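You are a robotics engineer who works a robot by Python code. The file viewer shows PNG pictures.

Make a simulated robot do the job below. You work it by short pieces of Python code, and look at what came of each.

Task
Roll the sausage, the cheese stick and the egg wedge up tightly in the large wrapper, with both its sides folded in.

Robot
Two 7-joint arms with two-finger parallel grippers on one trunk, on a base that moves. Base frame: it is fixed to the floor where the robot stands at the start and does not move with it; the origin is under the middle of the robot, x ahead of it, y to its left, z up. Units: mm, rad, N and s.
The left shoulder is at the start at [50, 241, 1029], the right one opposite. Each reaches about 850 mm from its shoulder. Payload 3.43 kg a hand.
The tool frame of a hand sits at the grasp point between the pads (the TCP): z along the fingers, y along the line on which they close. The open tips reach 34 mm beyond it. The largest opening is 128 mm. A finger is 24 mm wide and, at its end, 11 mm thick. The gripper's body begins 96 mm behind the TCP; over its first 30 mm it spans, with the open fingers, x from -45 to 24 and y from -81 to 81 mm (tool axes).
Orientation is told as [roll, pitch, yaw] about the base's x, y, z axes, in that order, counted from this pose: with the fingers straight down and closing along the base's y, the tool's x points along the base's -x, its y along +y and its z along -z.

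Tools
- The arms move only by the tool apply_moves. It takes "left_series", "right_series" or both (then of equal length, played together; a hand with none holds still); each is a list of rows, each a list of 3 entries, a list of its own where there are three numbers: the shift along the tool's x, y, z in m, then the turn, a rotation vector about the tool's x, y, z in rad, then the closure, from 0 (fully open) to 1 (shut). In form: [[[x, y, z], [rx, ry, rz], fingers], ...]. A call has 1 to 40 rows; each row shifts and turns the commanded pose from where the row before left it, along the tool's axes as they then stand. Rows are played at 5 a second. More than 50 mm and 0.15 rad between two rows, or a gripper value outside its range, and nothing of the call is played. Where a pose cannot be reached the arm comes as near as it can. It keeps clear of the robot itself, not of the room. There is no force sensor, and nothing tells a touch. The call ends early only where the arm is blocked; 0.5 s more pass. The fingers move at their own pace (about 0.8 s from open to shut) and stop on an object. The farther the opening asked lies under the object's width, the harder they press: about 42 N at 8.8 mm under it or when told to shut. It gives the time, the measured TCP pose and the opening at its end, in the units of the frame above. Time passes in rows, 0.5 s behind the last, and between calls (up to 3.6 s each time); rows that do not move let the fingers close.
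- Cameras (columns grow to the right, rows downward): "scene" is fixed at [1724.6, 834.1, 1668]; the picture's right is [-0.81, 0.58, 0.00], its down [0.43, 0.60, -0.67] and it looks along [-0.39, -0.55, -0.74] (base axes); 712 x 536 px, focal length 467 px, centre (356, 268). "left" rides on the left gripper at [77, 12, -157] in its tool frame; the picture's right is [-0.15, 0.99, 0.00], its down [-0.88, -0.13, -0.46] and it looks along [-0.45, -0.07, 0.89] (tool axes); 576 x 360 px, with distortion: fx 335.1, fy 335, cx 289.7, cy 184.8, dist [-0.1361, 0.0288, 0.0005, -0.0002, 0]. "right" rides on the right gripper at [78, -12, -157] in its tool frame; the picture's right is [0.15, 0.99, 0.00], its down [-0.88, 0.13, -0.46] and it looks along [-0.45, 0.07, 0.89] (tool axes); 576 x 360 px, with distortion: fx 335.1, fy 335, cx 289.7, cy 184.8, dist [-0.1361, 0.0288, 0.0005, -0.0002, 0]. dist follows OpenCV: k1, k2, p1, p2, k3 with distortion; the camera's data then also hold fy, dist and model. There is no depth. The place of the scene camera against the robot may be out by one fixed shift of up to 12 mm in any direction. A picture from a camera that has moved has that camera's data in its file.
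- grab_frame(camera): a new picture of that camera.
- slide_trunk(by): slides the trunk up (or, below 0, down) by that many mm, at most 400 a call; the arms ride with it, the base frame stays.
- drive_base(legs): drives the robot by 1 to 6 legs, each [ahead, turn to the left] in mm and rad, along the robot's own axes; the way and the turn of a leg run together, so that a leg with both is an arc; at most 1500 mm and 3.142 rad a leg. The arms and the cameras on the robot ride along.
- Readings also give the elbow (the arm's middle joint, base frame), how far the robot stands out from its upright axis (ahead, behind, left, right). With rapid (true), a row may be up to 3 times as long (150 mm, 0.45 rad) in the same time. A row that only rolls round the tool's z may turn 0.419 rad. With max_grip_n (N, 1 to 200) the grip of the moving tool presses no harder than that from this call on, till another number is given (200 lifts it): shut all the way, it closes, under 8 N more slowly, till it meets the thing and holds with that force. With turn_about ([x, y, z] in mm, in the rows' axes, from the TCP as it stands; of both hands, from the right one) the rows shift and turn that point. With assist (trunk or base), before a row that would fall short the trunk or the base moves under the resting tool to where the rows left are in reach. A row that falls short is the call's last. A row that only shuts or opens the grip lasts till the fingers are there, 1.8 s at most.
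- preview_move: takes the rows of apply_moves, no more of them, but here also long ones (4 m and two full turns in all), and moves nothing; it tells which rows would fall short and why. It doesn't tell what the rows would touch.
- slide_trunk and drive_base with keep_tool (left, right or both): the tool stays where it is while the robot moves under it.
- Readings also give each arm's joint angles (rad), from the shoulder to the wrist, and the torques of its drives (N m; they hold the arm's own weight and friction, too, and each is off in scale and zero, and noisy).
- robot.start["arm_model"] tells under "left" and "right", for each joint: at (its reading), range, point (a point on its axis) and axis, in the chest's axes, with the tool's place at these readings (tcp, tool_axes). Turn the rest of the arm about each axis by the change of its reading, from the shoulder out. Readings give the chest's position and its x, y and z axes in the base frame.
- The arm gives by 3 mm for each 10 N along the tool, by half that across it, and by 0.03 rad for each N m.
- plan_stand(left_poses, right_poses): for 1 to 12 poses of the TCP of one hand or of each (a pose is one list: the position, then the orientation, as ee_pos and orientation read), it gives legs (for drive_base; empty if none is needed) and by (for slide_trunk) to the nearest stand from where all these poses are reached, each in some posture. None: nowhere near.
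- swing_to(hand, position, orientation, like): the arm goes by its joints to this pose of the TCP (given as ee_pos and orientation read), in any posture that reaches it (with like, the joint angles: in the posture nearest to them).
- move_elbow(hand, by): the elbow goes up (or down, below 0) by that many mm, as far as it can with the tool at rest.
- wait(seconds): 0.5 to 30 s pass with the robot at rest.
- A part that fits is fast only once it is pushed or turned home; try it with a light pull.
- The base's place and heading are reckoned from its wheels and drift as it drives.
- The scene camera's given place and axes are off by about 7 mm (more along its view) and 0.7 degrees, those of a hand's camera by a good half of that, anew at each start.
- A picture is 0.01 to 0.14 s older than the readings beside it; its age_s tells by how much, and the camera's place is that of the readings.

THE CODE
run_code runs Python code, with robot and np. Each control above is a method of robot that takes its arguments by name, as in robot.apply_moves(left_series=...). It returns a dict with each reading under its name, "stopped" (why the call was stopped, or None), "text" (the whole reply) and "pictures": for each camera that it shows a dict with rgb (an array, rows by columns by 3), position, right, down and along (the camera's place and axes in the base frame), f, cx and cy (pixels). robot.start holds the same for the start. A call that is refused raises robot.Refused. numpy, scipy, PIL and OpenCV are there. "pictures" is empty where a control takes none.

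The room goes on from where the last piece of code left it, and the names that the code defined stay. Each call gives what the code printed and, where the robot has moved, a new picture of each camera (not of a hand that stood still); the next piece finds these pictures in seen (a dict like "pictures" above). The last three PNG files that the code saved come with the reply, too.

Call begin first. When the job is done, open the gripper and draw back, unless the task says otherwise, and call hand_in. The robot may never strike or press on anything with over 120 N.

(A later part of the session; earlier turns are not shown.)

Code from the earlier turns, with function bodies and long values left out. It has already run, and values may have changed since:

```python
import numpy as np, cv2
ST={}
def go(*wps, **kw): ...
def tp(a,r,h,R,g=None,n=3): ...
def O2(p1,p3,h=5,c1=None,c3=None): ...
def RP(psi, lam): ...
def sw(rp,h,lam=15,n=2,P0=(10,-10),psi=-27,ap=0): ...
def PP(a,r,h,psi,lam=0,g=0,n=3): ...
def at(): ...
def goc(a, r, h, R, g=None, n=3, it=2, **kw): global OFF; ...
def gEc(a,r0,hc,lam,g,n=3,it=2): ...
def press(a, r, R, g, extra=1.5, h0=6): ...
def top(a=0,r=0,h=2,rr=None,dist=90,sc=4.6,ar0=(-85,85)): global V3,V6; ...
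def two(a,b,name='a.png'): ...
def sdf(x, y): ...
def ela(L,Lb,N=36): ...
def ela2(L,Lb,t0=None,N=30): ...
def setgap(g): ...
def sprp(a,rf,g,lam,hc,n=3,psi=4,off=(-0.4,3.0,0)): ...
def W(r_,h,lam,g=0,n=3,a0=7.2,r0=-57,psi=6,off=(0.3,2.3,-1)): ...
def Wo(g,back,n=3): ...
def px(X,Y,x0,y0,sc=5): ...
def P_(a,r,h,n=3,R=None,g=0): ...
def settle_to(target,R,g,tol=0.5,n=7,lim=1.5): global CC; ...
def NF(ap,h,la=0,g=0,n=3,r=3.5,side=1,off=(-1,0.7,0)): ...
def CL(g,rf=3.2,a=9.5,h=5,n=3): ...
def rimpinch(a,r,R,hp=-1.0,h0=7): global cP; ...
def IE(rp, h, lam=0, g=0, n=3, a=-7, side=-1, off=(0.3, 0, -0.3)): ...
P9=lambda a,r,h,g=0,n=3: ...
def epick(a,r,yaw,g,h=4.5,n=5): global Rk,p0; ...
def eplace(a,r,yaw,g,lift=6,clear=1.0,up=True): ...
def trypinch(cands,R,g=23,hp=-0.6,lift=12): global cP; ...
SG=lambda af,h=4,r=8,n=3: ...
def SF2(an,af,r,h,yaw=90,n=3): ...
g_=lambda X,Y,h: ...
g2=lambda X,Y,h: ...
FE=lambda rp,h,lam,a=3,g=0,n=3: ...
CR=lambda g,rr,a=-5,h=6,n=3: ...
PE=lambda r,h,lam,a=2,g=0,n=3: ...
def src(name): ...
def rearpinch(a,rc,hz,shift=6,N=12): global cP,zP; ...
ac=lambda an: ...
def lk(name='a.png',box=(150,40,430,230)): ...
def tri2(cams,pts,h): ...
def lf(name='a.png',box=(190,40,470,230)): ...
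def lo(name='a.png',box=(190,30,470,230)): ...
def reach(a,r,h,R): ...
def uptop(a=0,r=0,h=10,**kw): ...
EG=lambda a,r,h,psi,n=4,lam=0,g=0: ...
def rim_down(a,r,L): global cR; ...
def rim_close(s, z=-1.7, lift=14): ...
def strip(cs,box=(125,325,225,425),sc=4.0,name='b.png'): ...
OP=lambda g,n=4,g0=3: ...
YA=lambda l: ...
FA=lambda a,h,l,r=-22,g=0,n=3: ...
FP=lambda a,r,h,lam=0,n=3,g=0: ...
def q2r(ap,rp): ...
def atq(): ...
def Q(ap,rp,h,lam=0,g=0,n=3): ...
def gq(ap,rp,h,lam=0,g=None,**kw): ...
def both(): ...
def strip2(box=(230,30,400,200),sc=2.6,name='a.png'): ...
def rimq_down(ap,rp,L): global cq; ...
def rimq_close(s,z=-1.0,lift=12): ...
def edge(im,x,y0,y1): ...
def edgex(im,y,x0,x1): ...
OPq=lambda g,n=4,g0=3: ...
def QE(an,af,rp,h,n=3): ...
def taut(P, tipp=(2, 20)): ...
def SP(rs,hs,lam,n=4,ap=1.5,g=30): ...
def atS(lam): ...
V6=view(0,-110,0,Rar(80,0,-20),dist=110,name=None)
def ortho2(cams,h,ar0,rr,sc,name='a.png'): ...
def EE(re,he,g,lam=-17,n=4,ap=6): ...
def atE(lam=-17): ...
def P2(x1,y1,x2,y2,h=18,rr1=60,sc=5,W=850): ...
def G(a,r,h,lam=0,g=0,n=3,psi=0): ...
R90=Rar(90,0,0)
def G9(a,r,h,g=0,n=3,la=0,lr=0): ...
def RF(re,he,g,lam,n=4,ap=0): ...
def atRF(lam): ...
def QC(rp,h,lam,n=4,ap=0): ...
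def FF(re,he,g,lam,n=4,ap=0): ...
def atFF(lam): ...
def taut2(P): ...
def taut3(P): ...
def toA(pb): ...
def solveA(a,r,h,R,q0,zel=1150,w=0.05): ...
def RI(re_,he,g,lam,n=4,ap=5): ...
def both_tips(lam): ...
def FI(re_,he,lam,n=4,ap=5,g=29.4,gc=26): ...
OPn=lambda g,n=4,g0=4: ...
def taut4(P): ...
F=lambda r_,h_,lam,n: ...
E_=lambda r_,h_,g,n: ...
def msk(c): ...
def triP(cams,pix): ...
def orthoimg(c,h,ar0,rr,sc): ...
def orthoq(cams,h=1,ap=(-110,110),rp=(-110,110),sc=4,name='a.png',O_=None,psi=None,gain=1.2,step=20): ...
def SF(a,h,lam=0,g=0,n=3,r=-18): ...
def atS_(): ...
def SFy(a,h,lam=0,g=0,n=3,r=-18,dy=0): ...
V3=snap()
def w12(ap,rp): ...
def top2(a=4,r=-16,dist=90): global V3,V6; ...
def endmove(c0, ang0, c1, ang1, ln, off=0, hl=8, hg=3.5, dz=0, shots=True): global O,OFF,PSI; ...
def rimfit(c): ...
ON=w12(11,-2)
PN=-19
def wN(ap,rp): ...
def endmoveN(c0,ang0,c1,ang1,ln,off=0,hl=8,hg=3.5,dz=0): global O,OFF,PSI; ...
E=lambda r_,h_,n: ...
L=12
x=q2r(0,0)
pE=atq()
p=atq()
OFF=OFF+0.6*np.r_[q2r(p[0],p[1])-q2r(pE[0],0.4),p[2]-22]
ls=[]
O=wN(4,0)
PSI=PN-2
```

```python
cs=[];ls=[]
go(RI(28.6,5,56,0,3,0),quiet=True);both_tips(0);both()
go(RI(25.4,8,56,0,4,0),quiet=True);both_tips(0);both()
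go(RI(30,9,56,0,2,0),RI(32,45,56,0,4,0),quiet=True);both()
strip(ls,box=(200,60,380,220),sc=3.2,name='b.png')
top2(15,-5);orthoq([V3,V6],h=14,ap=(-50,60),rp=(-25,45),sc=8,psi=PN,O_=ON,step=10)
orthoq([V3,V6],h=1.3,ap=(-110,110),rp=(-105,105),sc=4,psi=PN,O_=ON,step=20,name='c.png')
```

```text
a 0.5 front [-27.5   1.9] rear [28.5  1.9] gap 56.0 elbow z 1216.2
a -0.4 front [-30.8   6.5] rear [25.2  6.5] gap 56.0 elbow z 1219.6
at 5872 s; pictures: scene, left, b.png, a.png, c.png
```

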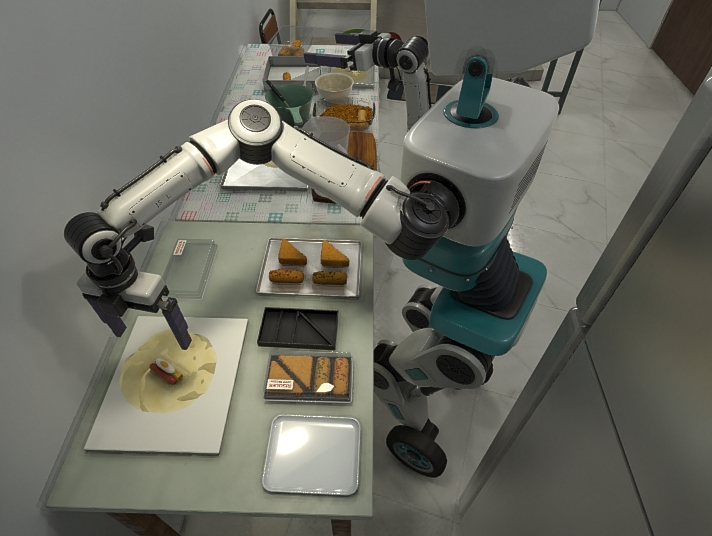

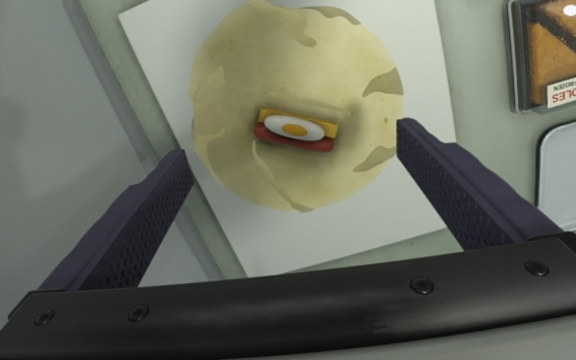

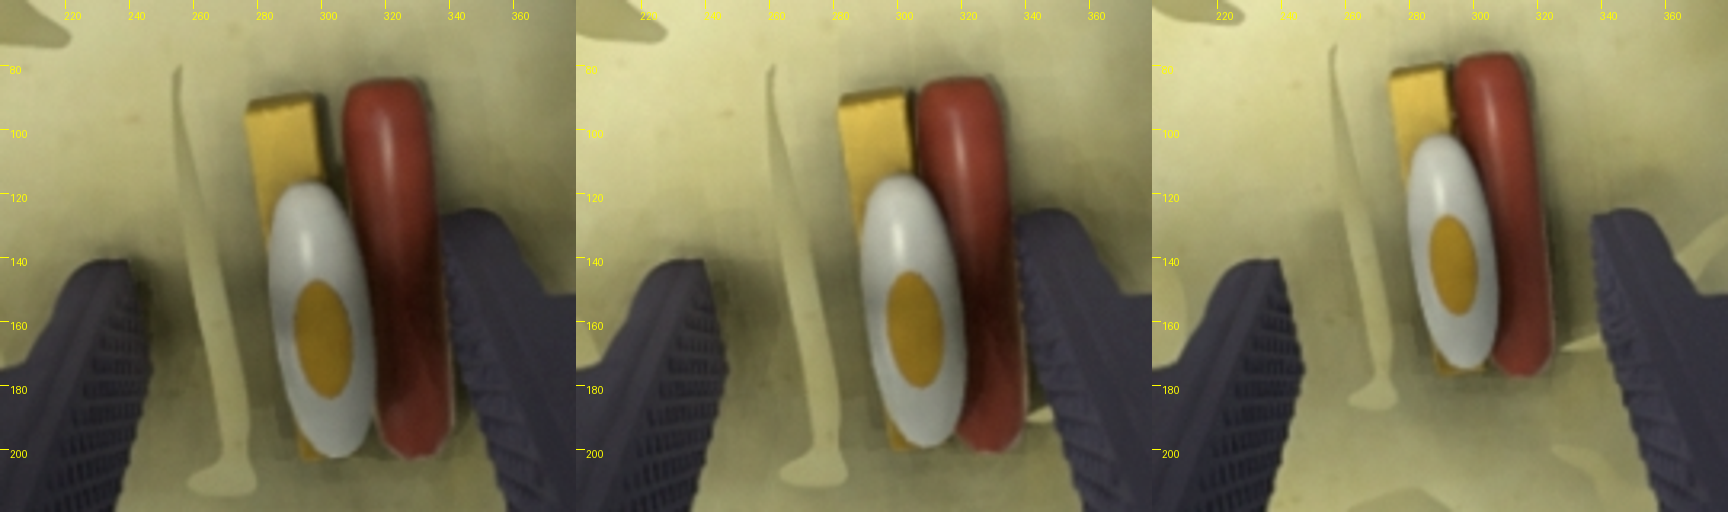

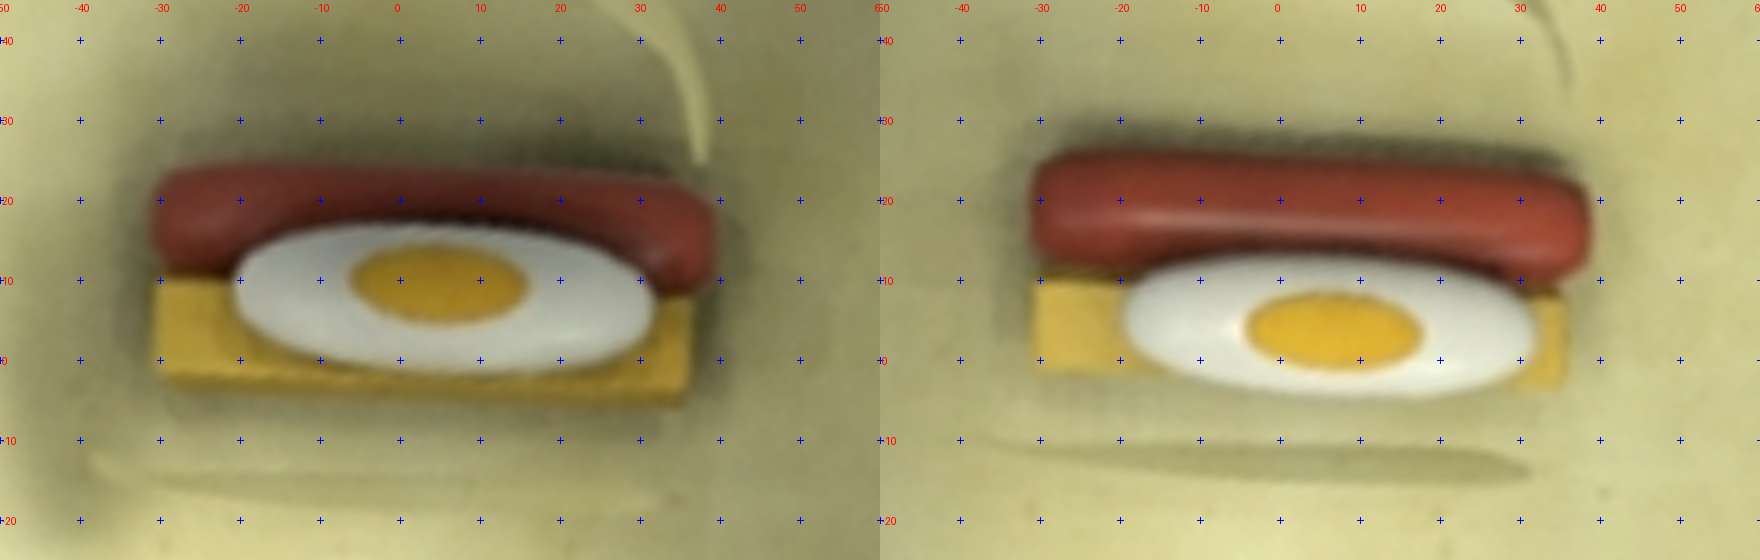

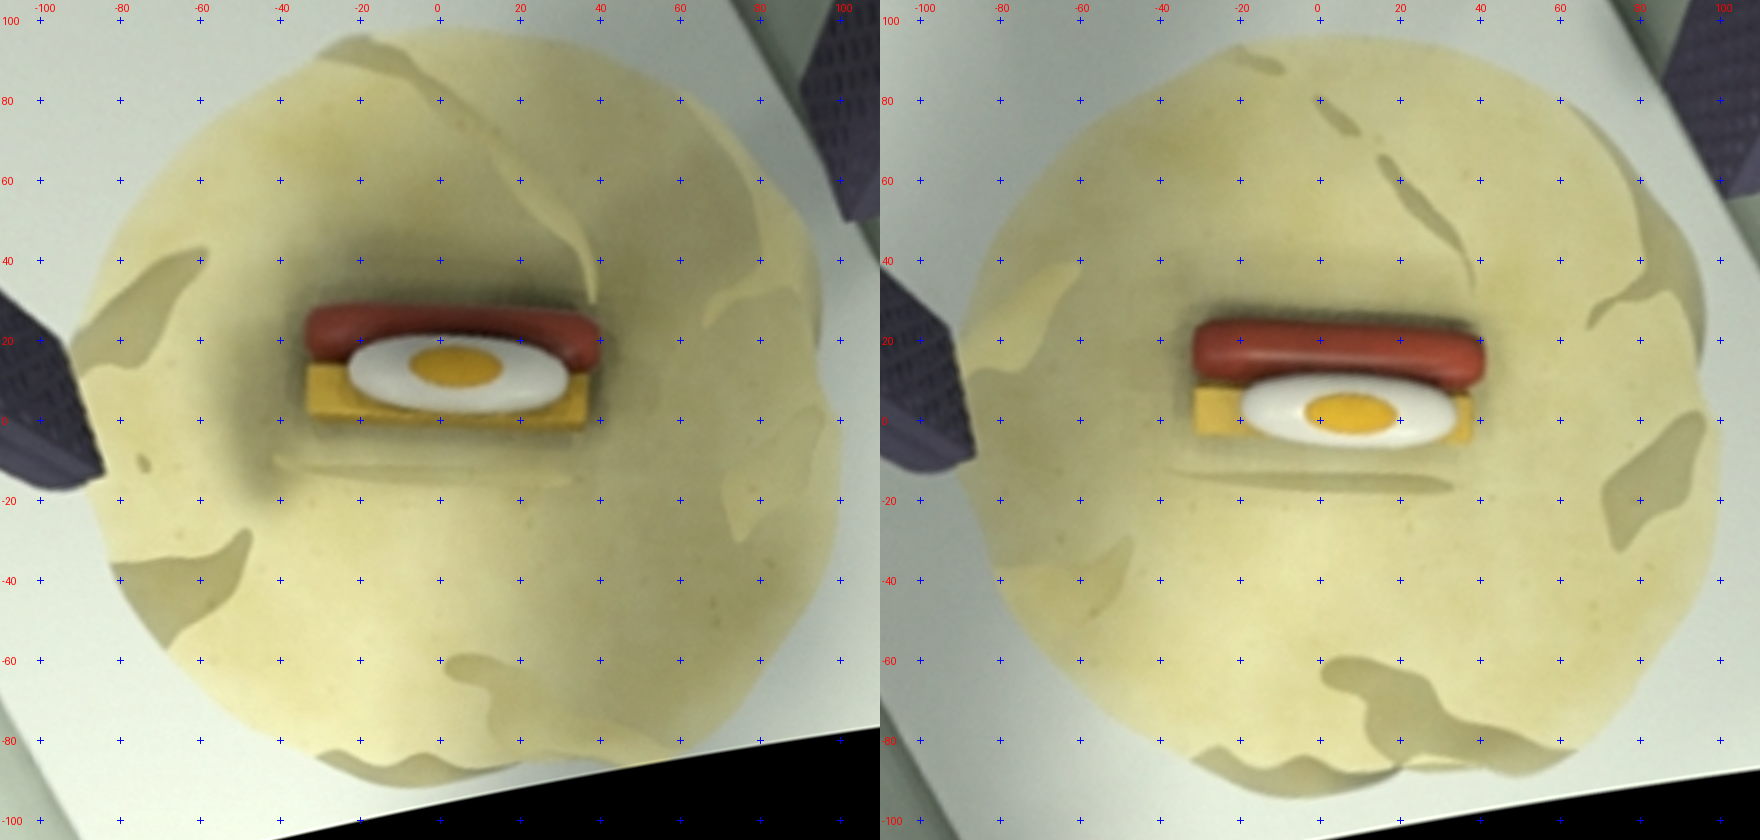

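```python
OP=wN(4,10.5);PP=-21
O=OP.copy();PSI=PP+90
x=q2r(-7,-91)
go(tp(x[0],x[1],80,RP(PSI,3),30,6),quiet=True,max_grip_n=200,astep=0.14);print(ST['left_elbow'])
rimq_down(-7,-(94.5-3.5),3)
cs=[];ls=[];both()
rimq_close(1,z=-2);both()
strip(ls,box=(200,60,400,230),sc=4,name='a.png');strip(cs,box=(95,320,195,415),name='b.png',sc=6)
```

```text
[1508.0, 191.0, 1166.5]
gap set 23.1
at [104.8 -49.9  15.3] off [8.4 8.4 1.7] gap 23.1
 q [ -5.6 -90.8  15.3]
at [104.4 -51.6   7.3] off [8.3 8.1 2. ] gap 23.1
 q [ -7.3 -91.    7.3]
down [ -8.4 -90.9   0.3]
shut [ -8.1 -83.3   0.9] 2.4
up [ -7.  -80.4  11.9] 2.4
at 5886 s; pictures: scene, left, a.png, b.png
```

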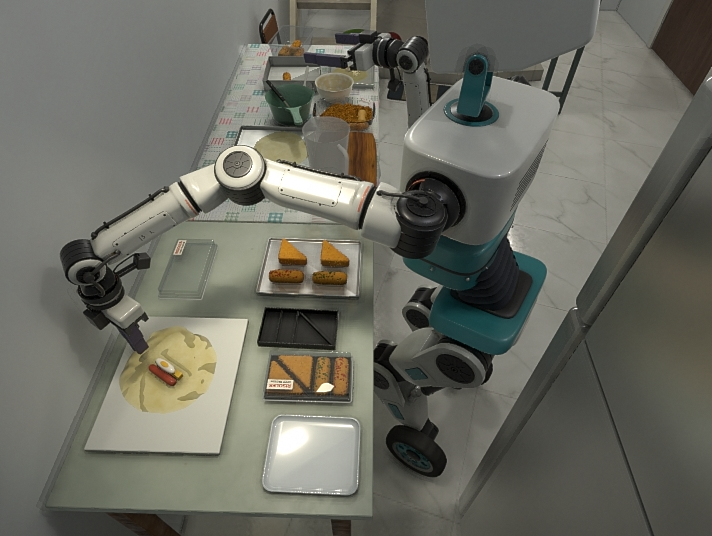

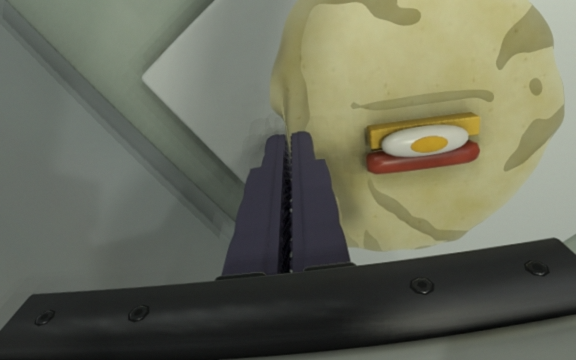

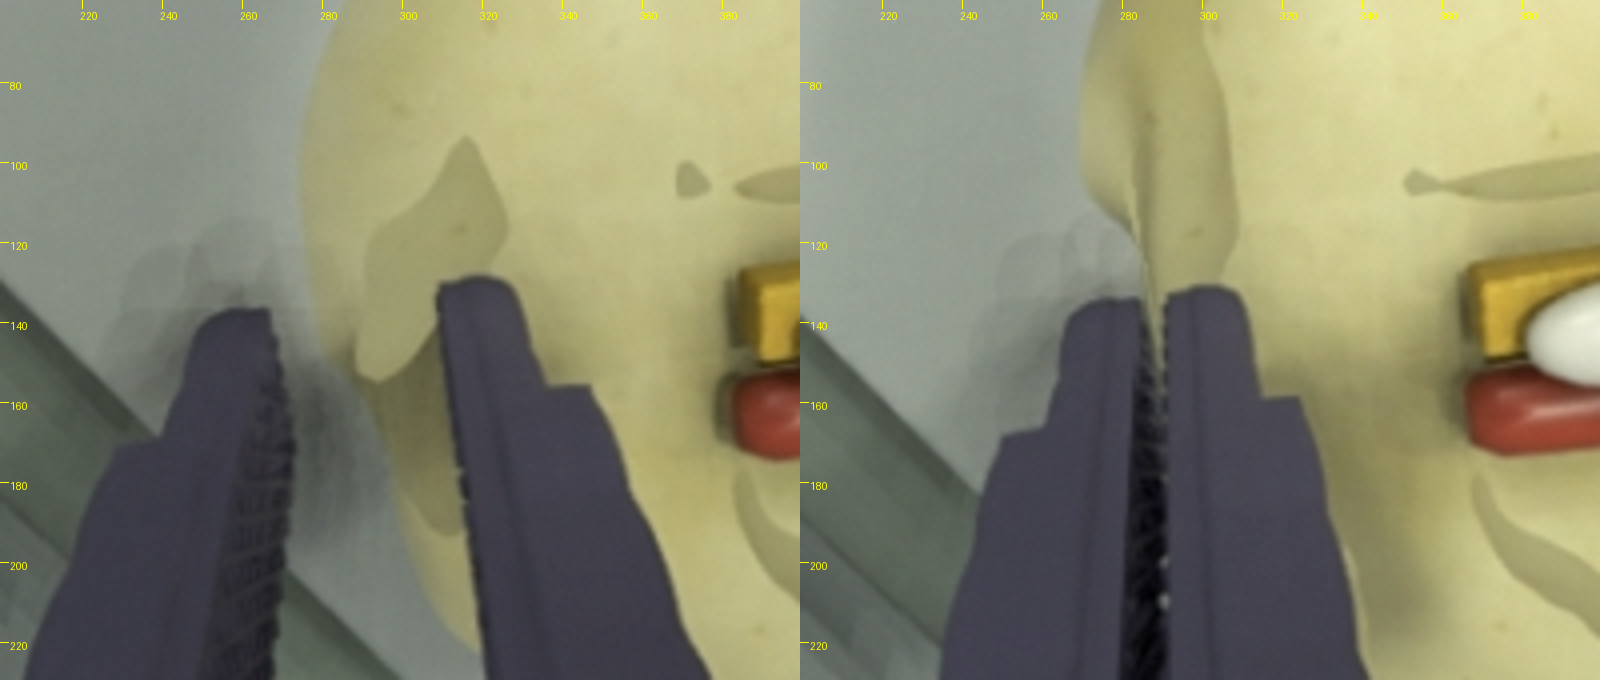

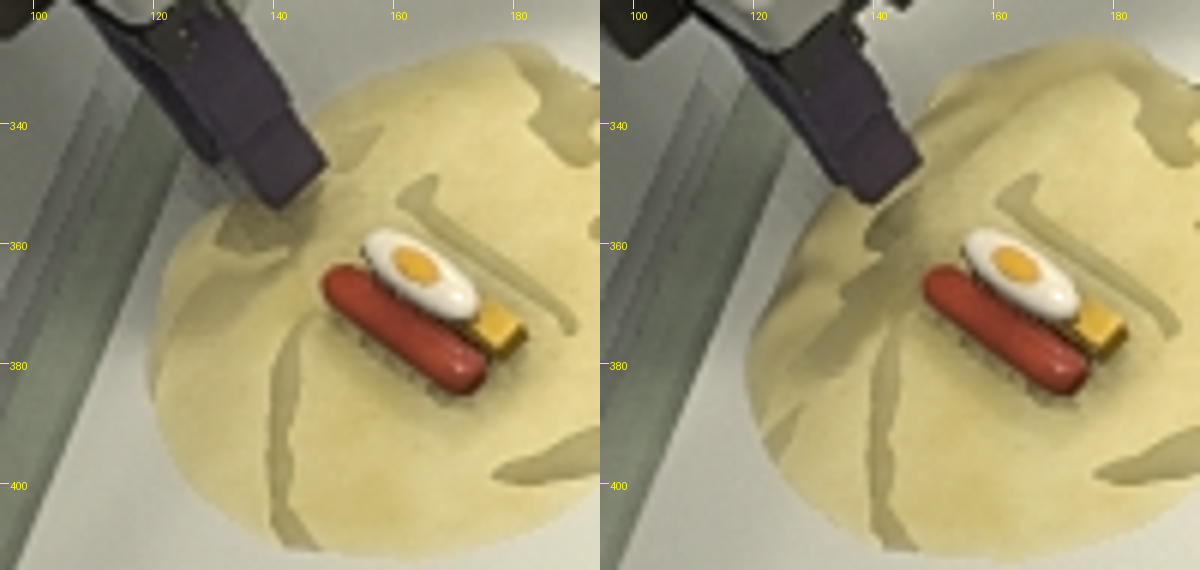

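```python
cs=[];ls=[]
rr=-7
go(SFy(75,21,-2,0,3,rr),SFy(67,32,-7,0,3,rr),SFy(56,41,-13,0,3,rr),SFy(43,45,-19,0,3,rr),quiet=True,max_grip_n=15);p=atS_();print(np.round(p,1));both()
OFF=OFF+0.7*np.r_[q2r(p[1],-p[0])-q2r(rr,-43),p[2]-45]
go(SFy(31,44,-25,0,3,rr),SFy(22,39.5,-30,0,3,rr),quiet=True);p=atS_();print(np.round(p,1));both()
OFF=OFF+0.7*np.r_[q2r(p[1],-p[0])-q2r(rr,-22),p[2]-39.5]
go(SFy(15.5,35,-34,0,4,rr),quiet=True);print(np.round(atS_(),1));both();print(ST['left_elbow'])
strip(ls,box=(190,30,410,250),sc=2.7,name='a.png');strip(cs,box=(120,320,230,425),name='b.png',sc=5.2)
```

```text
[43.2 -8.3 44.4  2.4]
[23.5 -6.4 40.4  2.4]
[15.9 -6.3 34.6  2.4]
[1509.1, 237.9, 1254.3]
at 5892 s; pictures: scene, left, a.png, b.png
```

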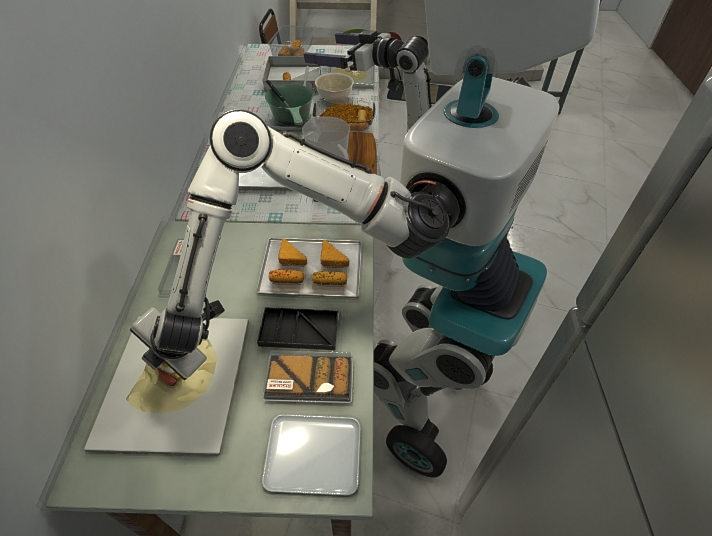

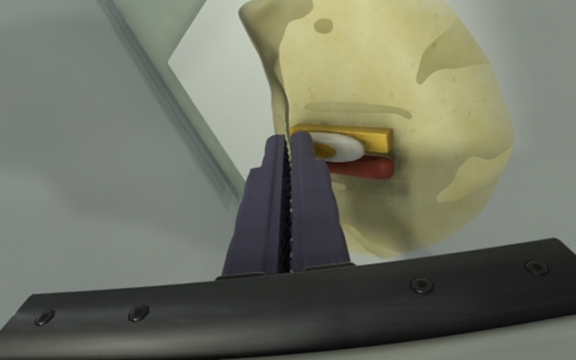

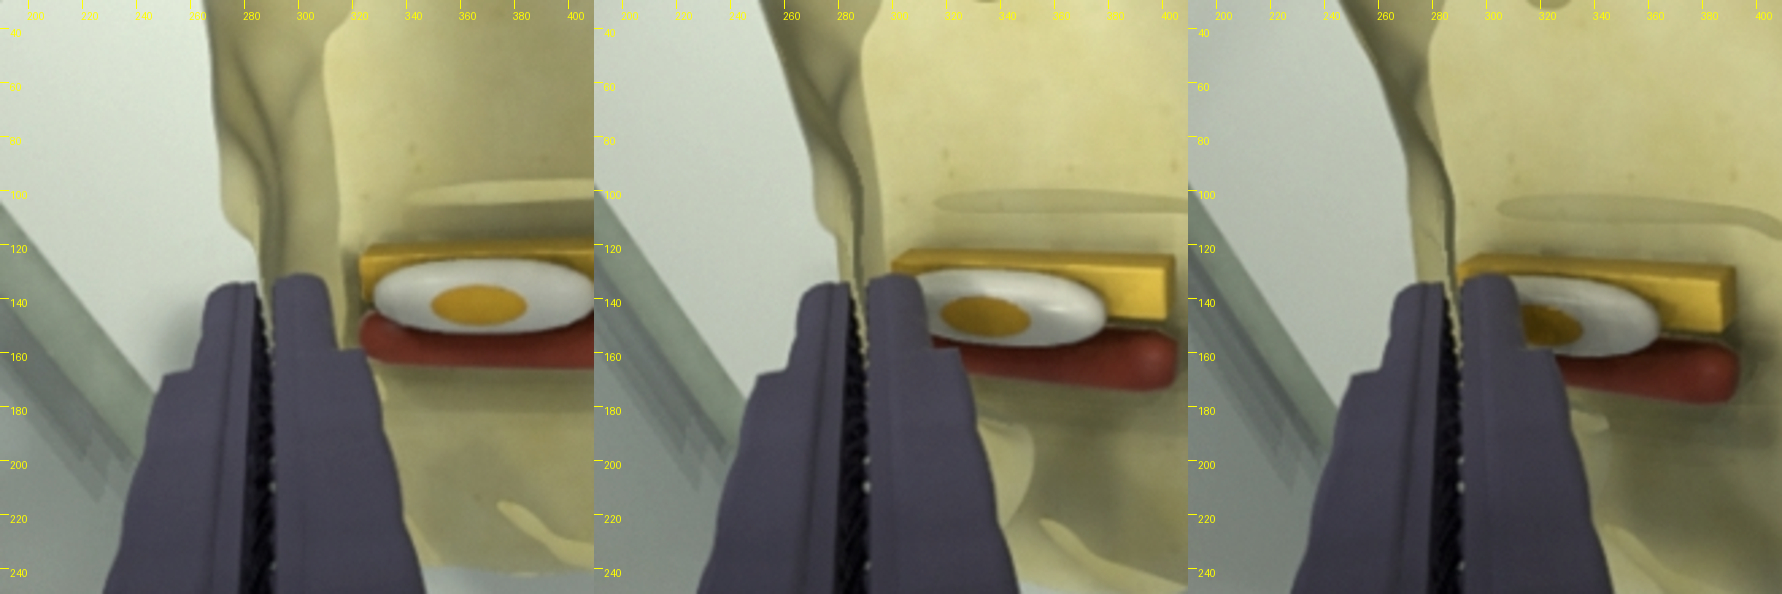

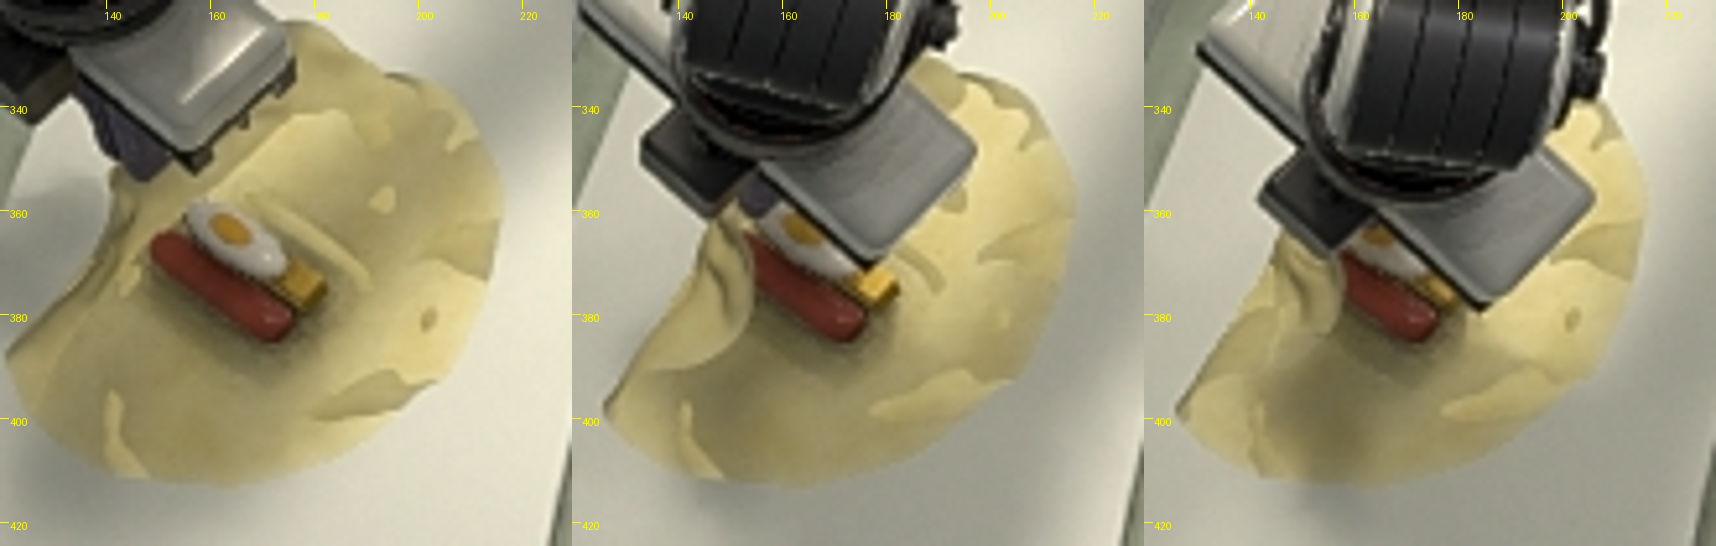

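```python
cs=[];ls=[]
L=-34;l=np.radians(L)
go(SFy(13.5,33.3,L,0,3,rr),quiet=True);p=atS_();print(np.round(p,1));both()
def LO(a,h,g,n): # lower (near-side) finger's inner tip at (a,h)
    return SFy(a+g/2*np.cos(l),h-g/2*np.sin(l),L,g,n,rr)
go(LO(12.5,32.6,9,3),LO(12.5,32.6,9,3),quiet=True,max_grip_n=200);print(np.round(atS_(),1));both()
go(LO(12.5-5,32.6+2,9,3),LO(12.5-12,32.6+6,9,3),quiet=True);print(np.round(atS_(),1));both()
go(LO(12.5-20,32.6+25,9,4),quiet=True);both()
strip(ls,box=(190,30,410,250),sc=2.1,name='b.png');strip(cs,box=(120,320,230,425),name='c.png',sc=4.2)
top2(15,-5);orthoq([V3,V6],h=14,ap=(-105,75),rp=(-110,95),sc=4.4,psi=PP,O_=OP)
```

```text
[13.2 -6.3 32.8  2.4]
[14.2 -6.3 35.   8.3]
[ 3.3 -6.2 41.1  8.3]
at 5902 s; pictures: scene, left, b.png, c.png, a.png
```

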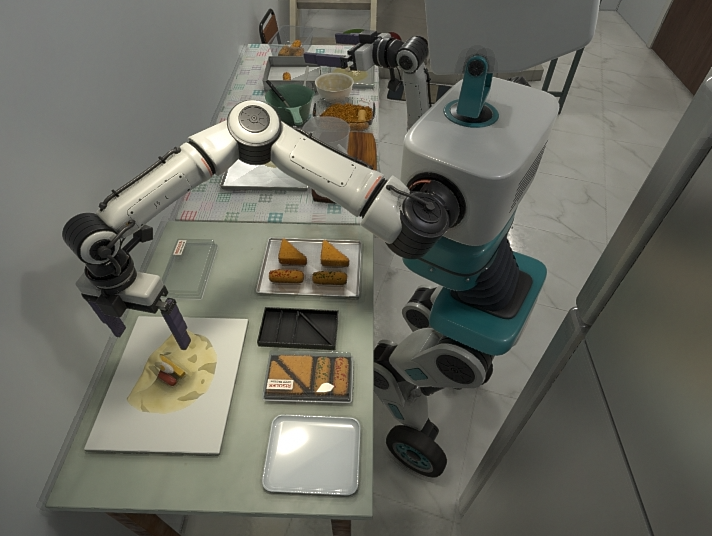

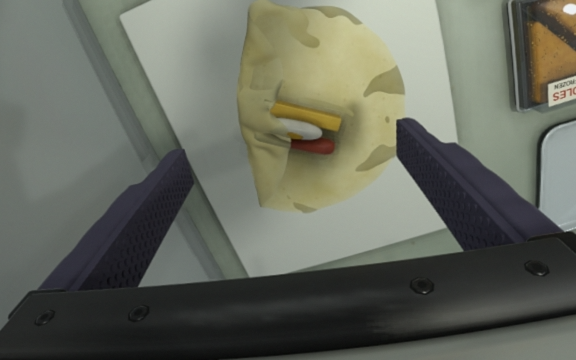

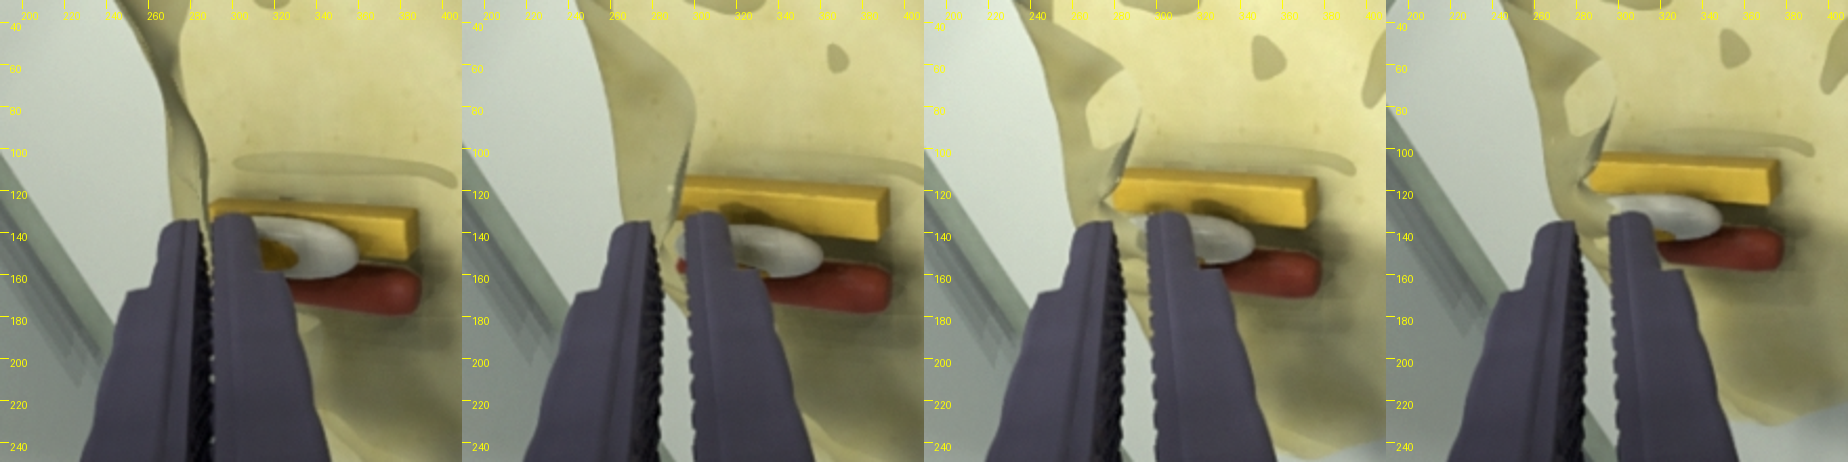

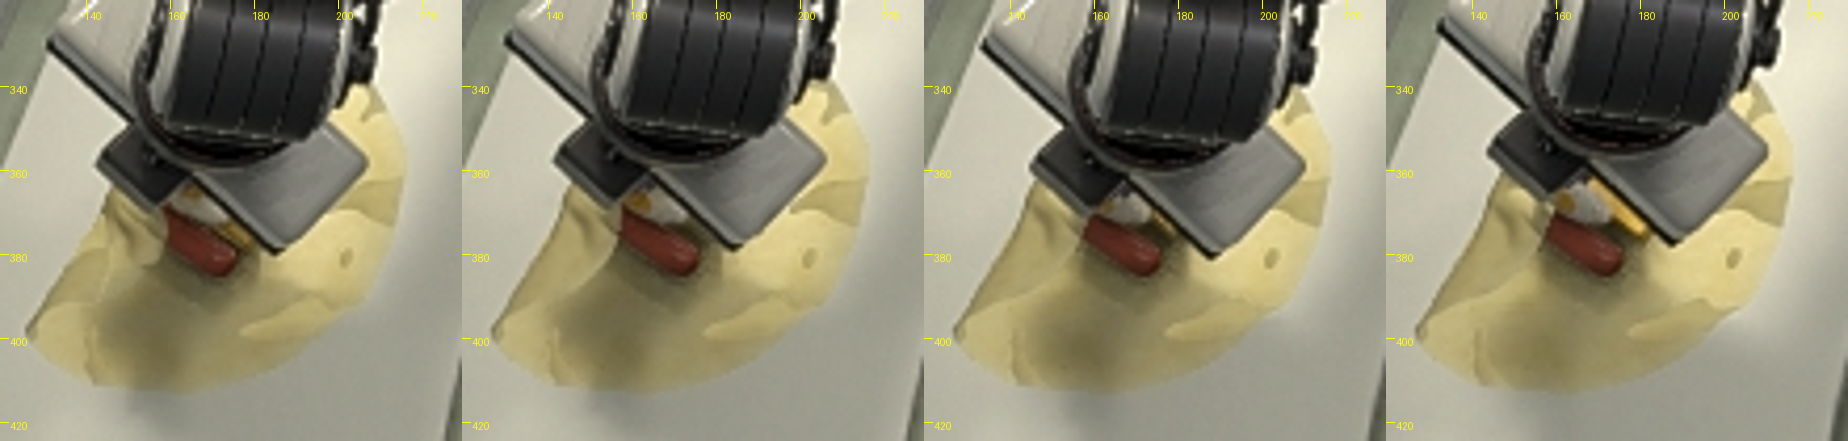

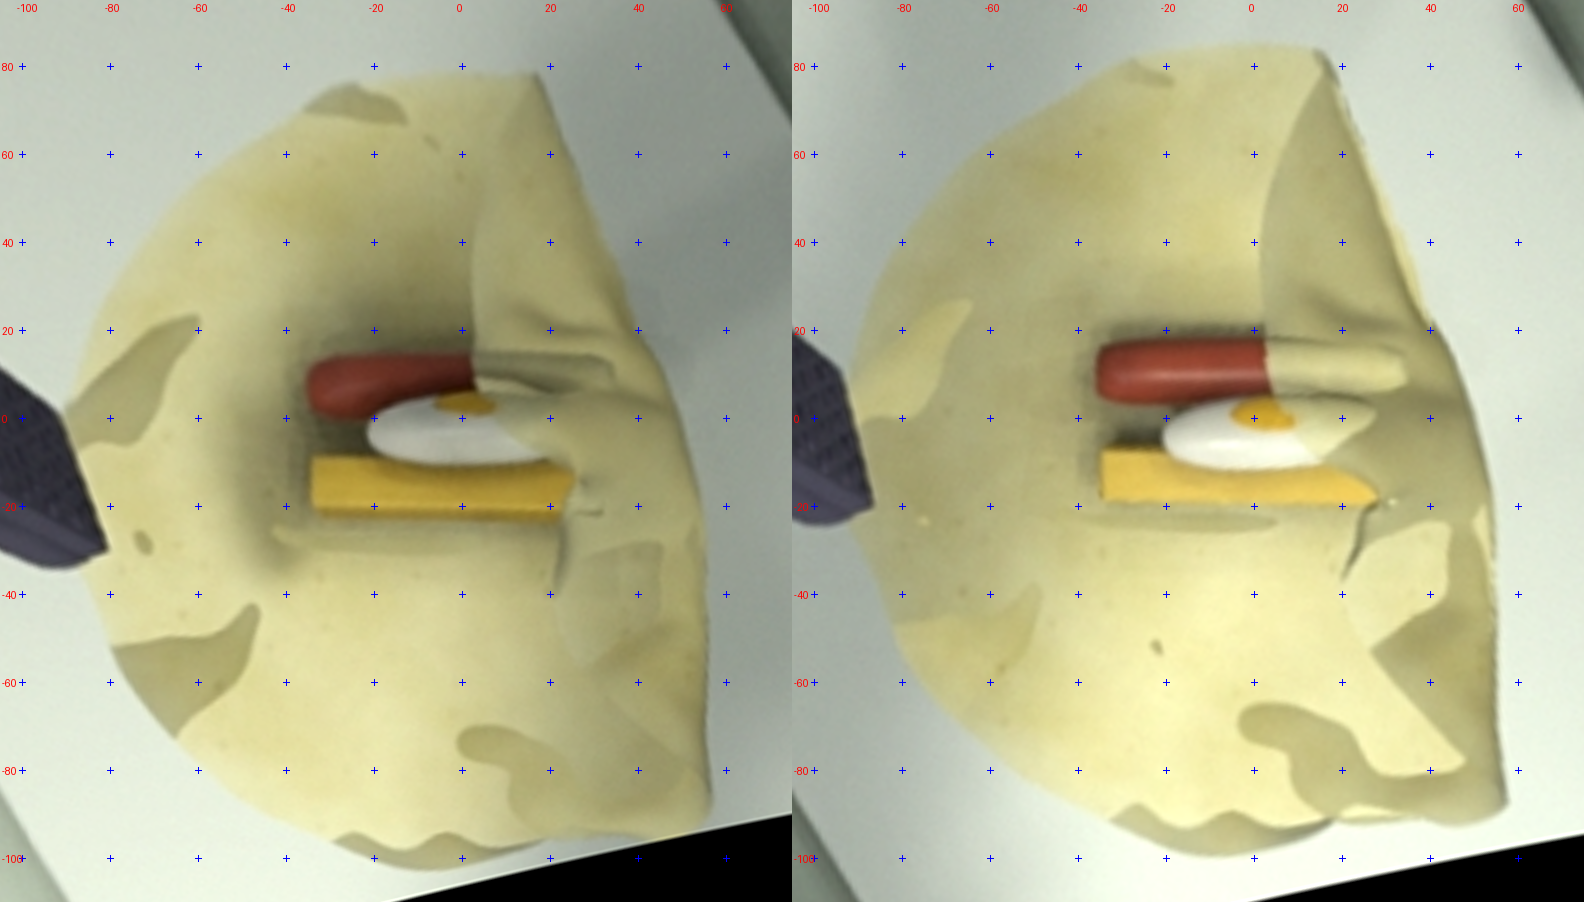

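```python
O=OP.copy();PSI=PP+90;rr=-47
x=q2r(rr,-37)
go(tp(x[0],x[1],60,RP(PSI,-4),10,6),quiet=True,max_grip_n=200,astep=0.14);setgap(0)
gq(rr,-37,28,-4,0,n=3,it=2)
gq(rr,-37,16,-4,0,n=3,it=2)
cs=[];ls=[]
go(SF(36,8,-4,0,3,rr),SF(34,4,-4,0,3,rr),quiet=True);print(np.round(atS_(),1));both()
go(SF(32,2.6,-4,0,2,rr),SF(26,2.6,-4,0,4,rr),quiet=True);print(np.round(atS_(),1));both()
go(SF(20,2.6,-4,0,4,rr),quiet=True);print(np.round(atS_(),1));both()
go(SF(19,12,-4,0,3,rr),SF(19,30,-4,0,3,rr),quiet=True);both()
strip(ls,box=(200,50,400,280),sc=2.3,name='b.png');strip(cs,box=(130,310,230,410),name='c.png',sc=4.6)
top2(15,-5);orthoq([V3,V6],h=8,ap=(-105,75),rp=(-110,95),sc=4.4,psi=PP,O_=OP)
```

```text
gap set 0.3
at [ 38.7 -68.9  28. ] off [7.3 7.9 0.9] gap 0.3
 q [-47.  -35.9  28. ]
at [ 39.5 -68.6  16.6] off [8.  7.5 2. ] gap 0.3
 q [-46.5 -36.5  16.6]
[ 33.9 -47.6   3.8   0.3]
[ 25.3 -47.6   4.1   0.3]
[ 19.2 -47.6   2.9   0.3]
at 5920 s; pictures: scene, b.png, c.png, a.png
```

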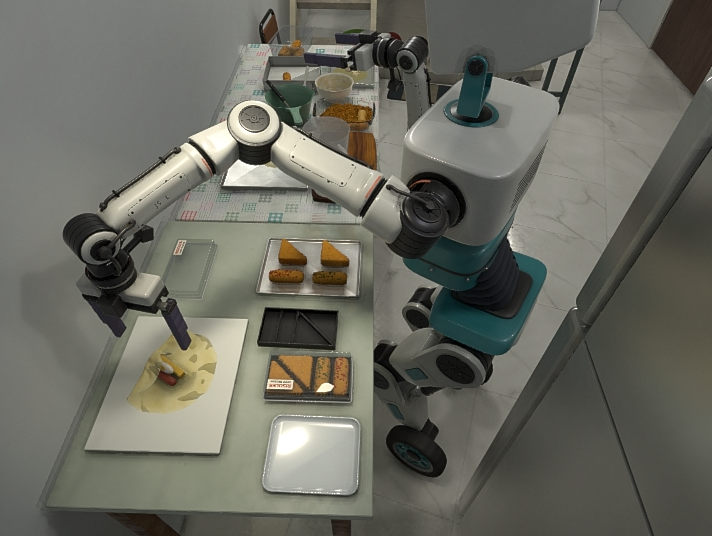

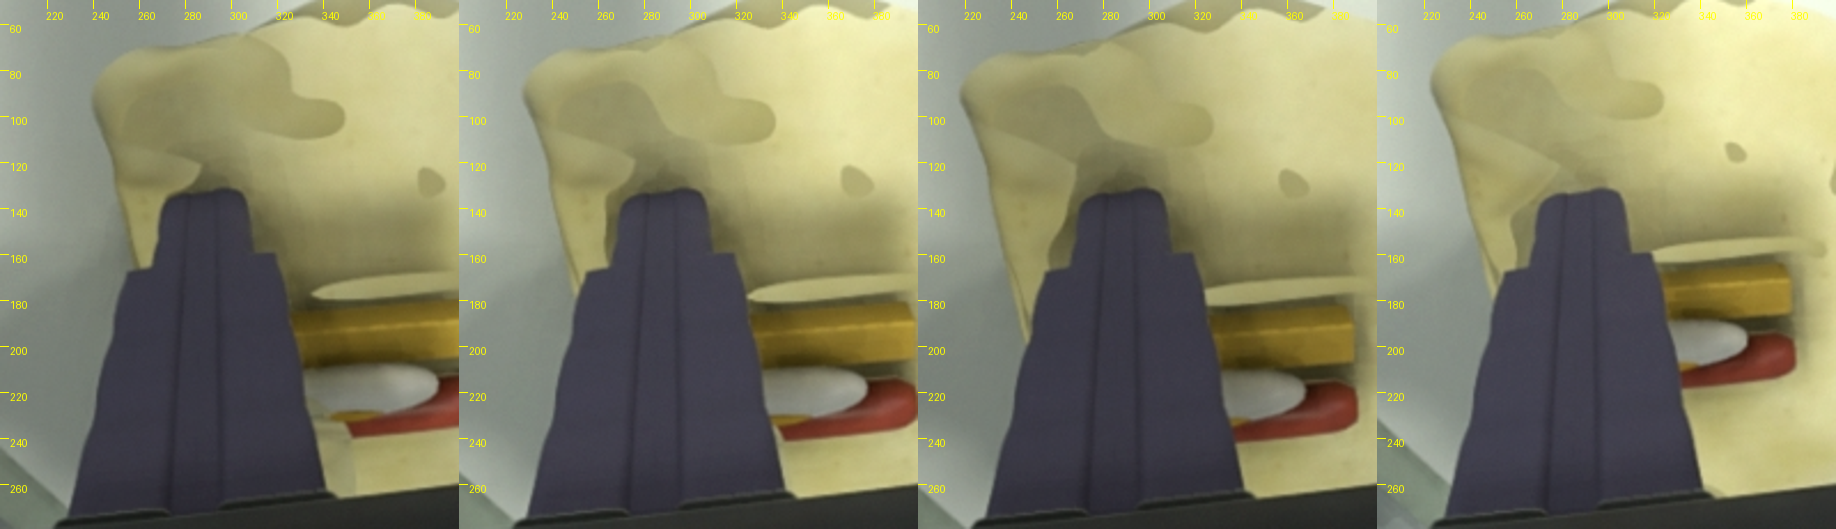

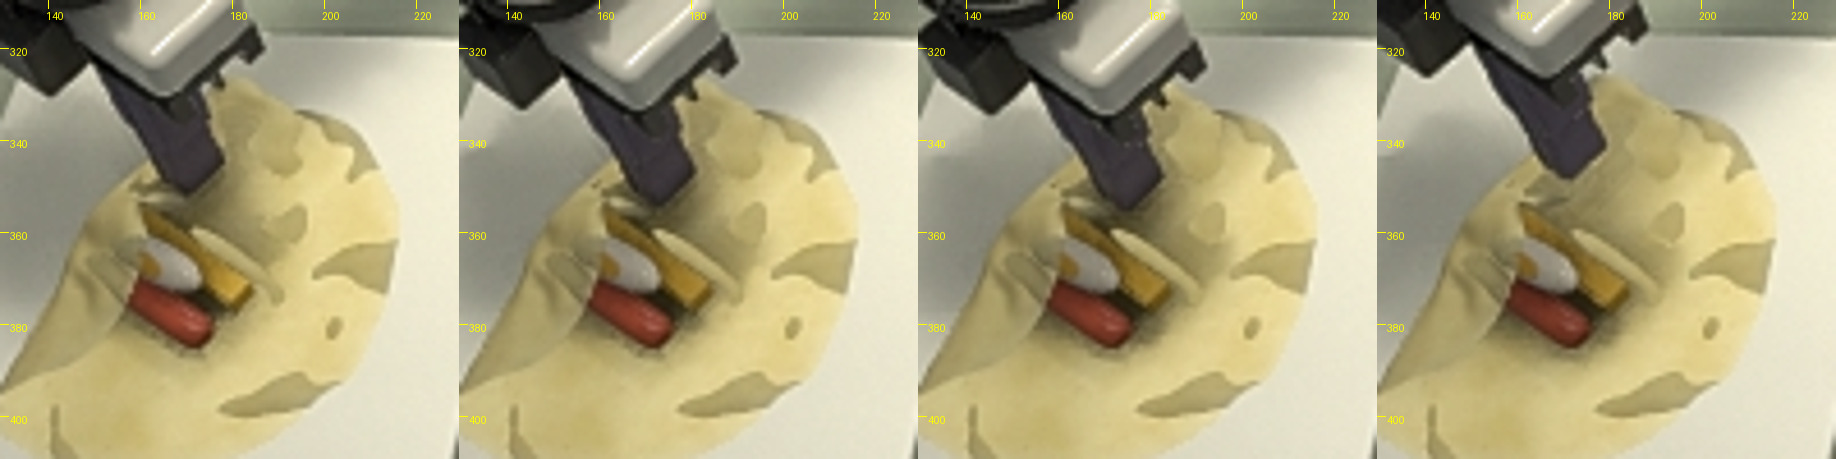

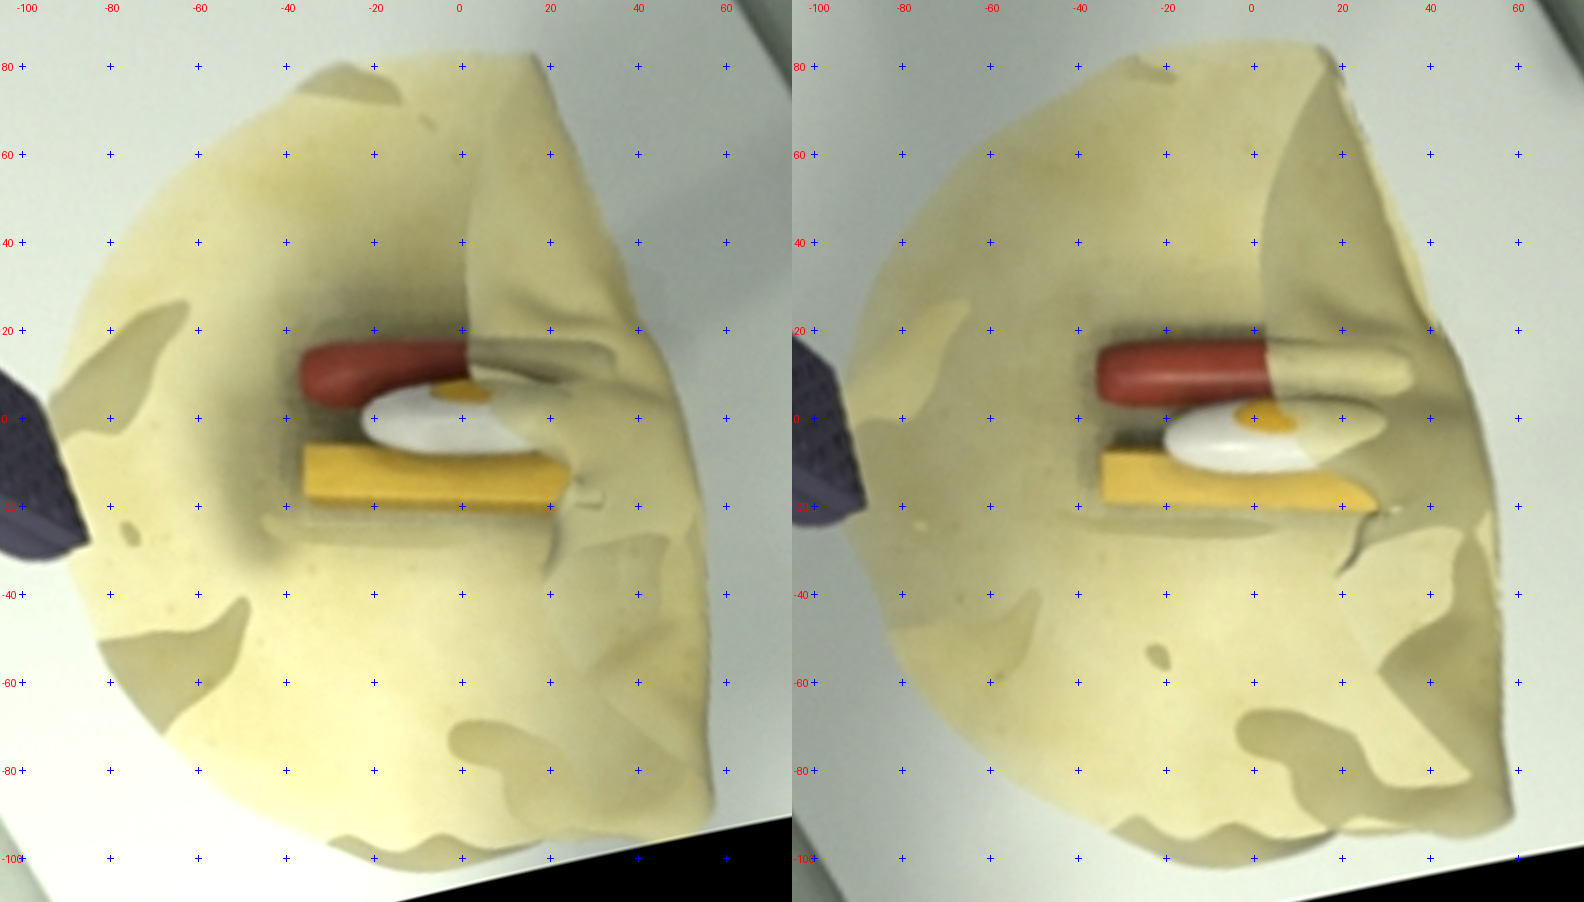

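```python
O=OP.copy();PSI=PP+90;rr=-47
x=q2r(rr,-37)
go(tp(x[0],x[1],60,RP(PSI,0),10,6),quiet=True,max_grip_n=200,astep=0.14);setgap(0)
gq(rr,-36,26,0,0,n=3,it=2)
gq(rr,-36,14,0,0,n=3,it=2)
cs=[];ls=[]
go(SF(36,6,0,0,3,rr),SF(35,0.6,0,0,3,rr),quiet=True);print(np.round(atS_(),1));both()
go(SF(27,0.6,0,0,5,rr),quiet=True);print(np.round(atS_(),1));both()
go(SF(19,0.6,0,0,5,rr),quiet=True);print(np.round(atS_(),1));both()
go(SF(19,10,0,0,3,rr),SF(19,30,0,0,3,rr),quiet=True);both()
strip(ls,box=(200,50,400,280),sc=2.3,name='b.png');strip(cs,box=(130,310,230,410),name='c.png',sc=4.6)
top2(15,-5);orthoq([V3,V6],h=8,ap=(-105,75),rp=(-110,95),sc=4.4,psi=PP,O_=OP)
```

```text
gap set 0.0
at [ 38.7 -68.9  25.8] off [7.6 8.6 1.7] gap 0.0
 q [-47.  -35.9  25.8]
at [ 39.1 -69.3  14.4] off [7.4 7.3 3.6] gap 0.0
 q [-47.3 -36.4  14.4]
[ 35.5 -47.2   2.1   0. ]
[ 27.9 -45.6   2.    0. ]
[ 20.4 -45.9   0.3   0. ]
at 5938 s; pictures: scene, b.png, c.png, a.png
```

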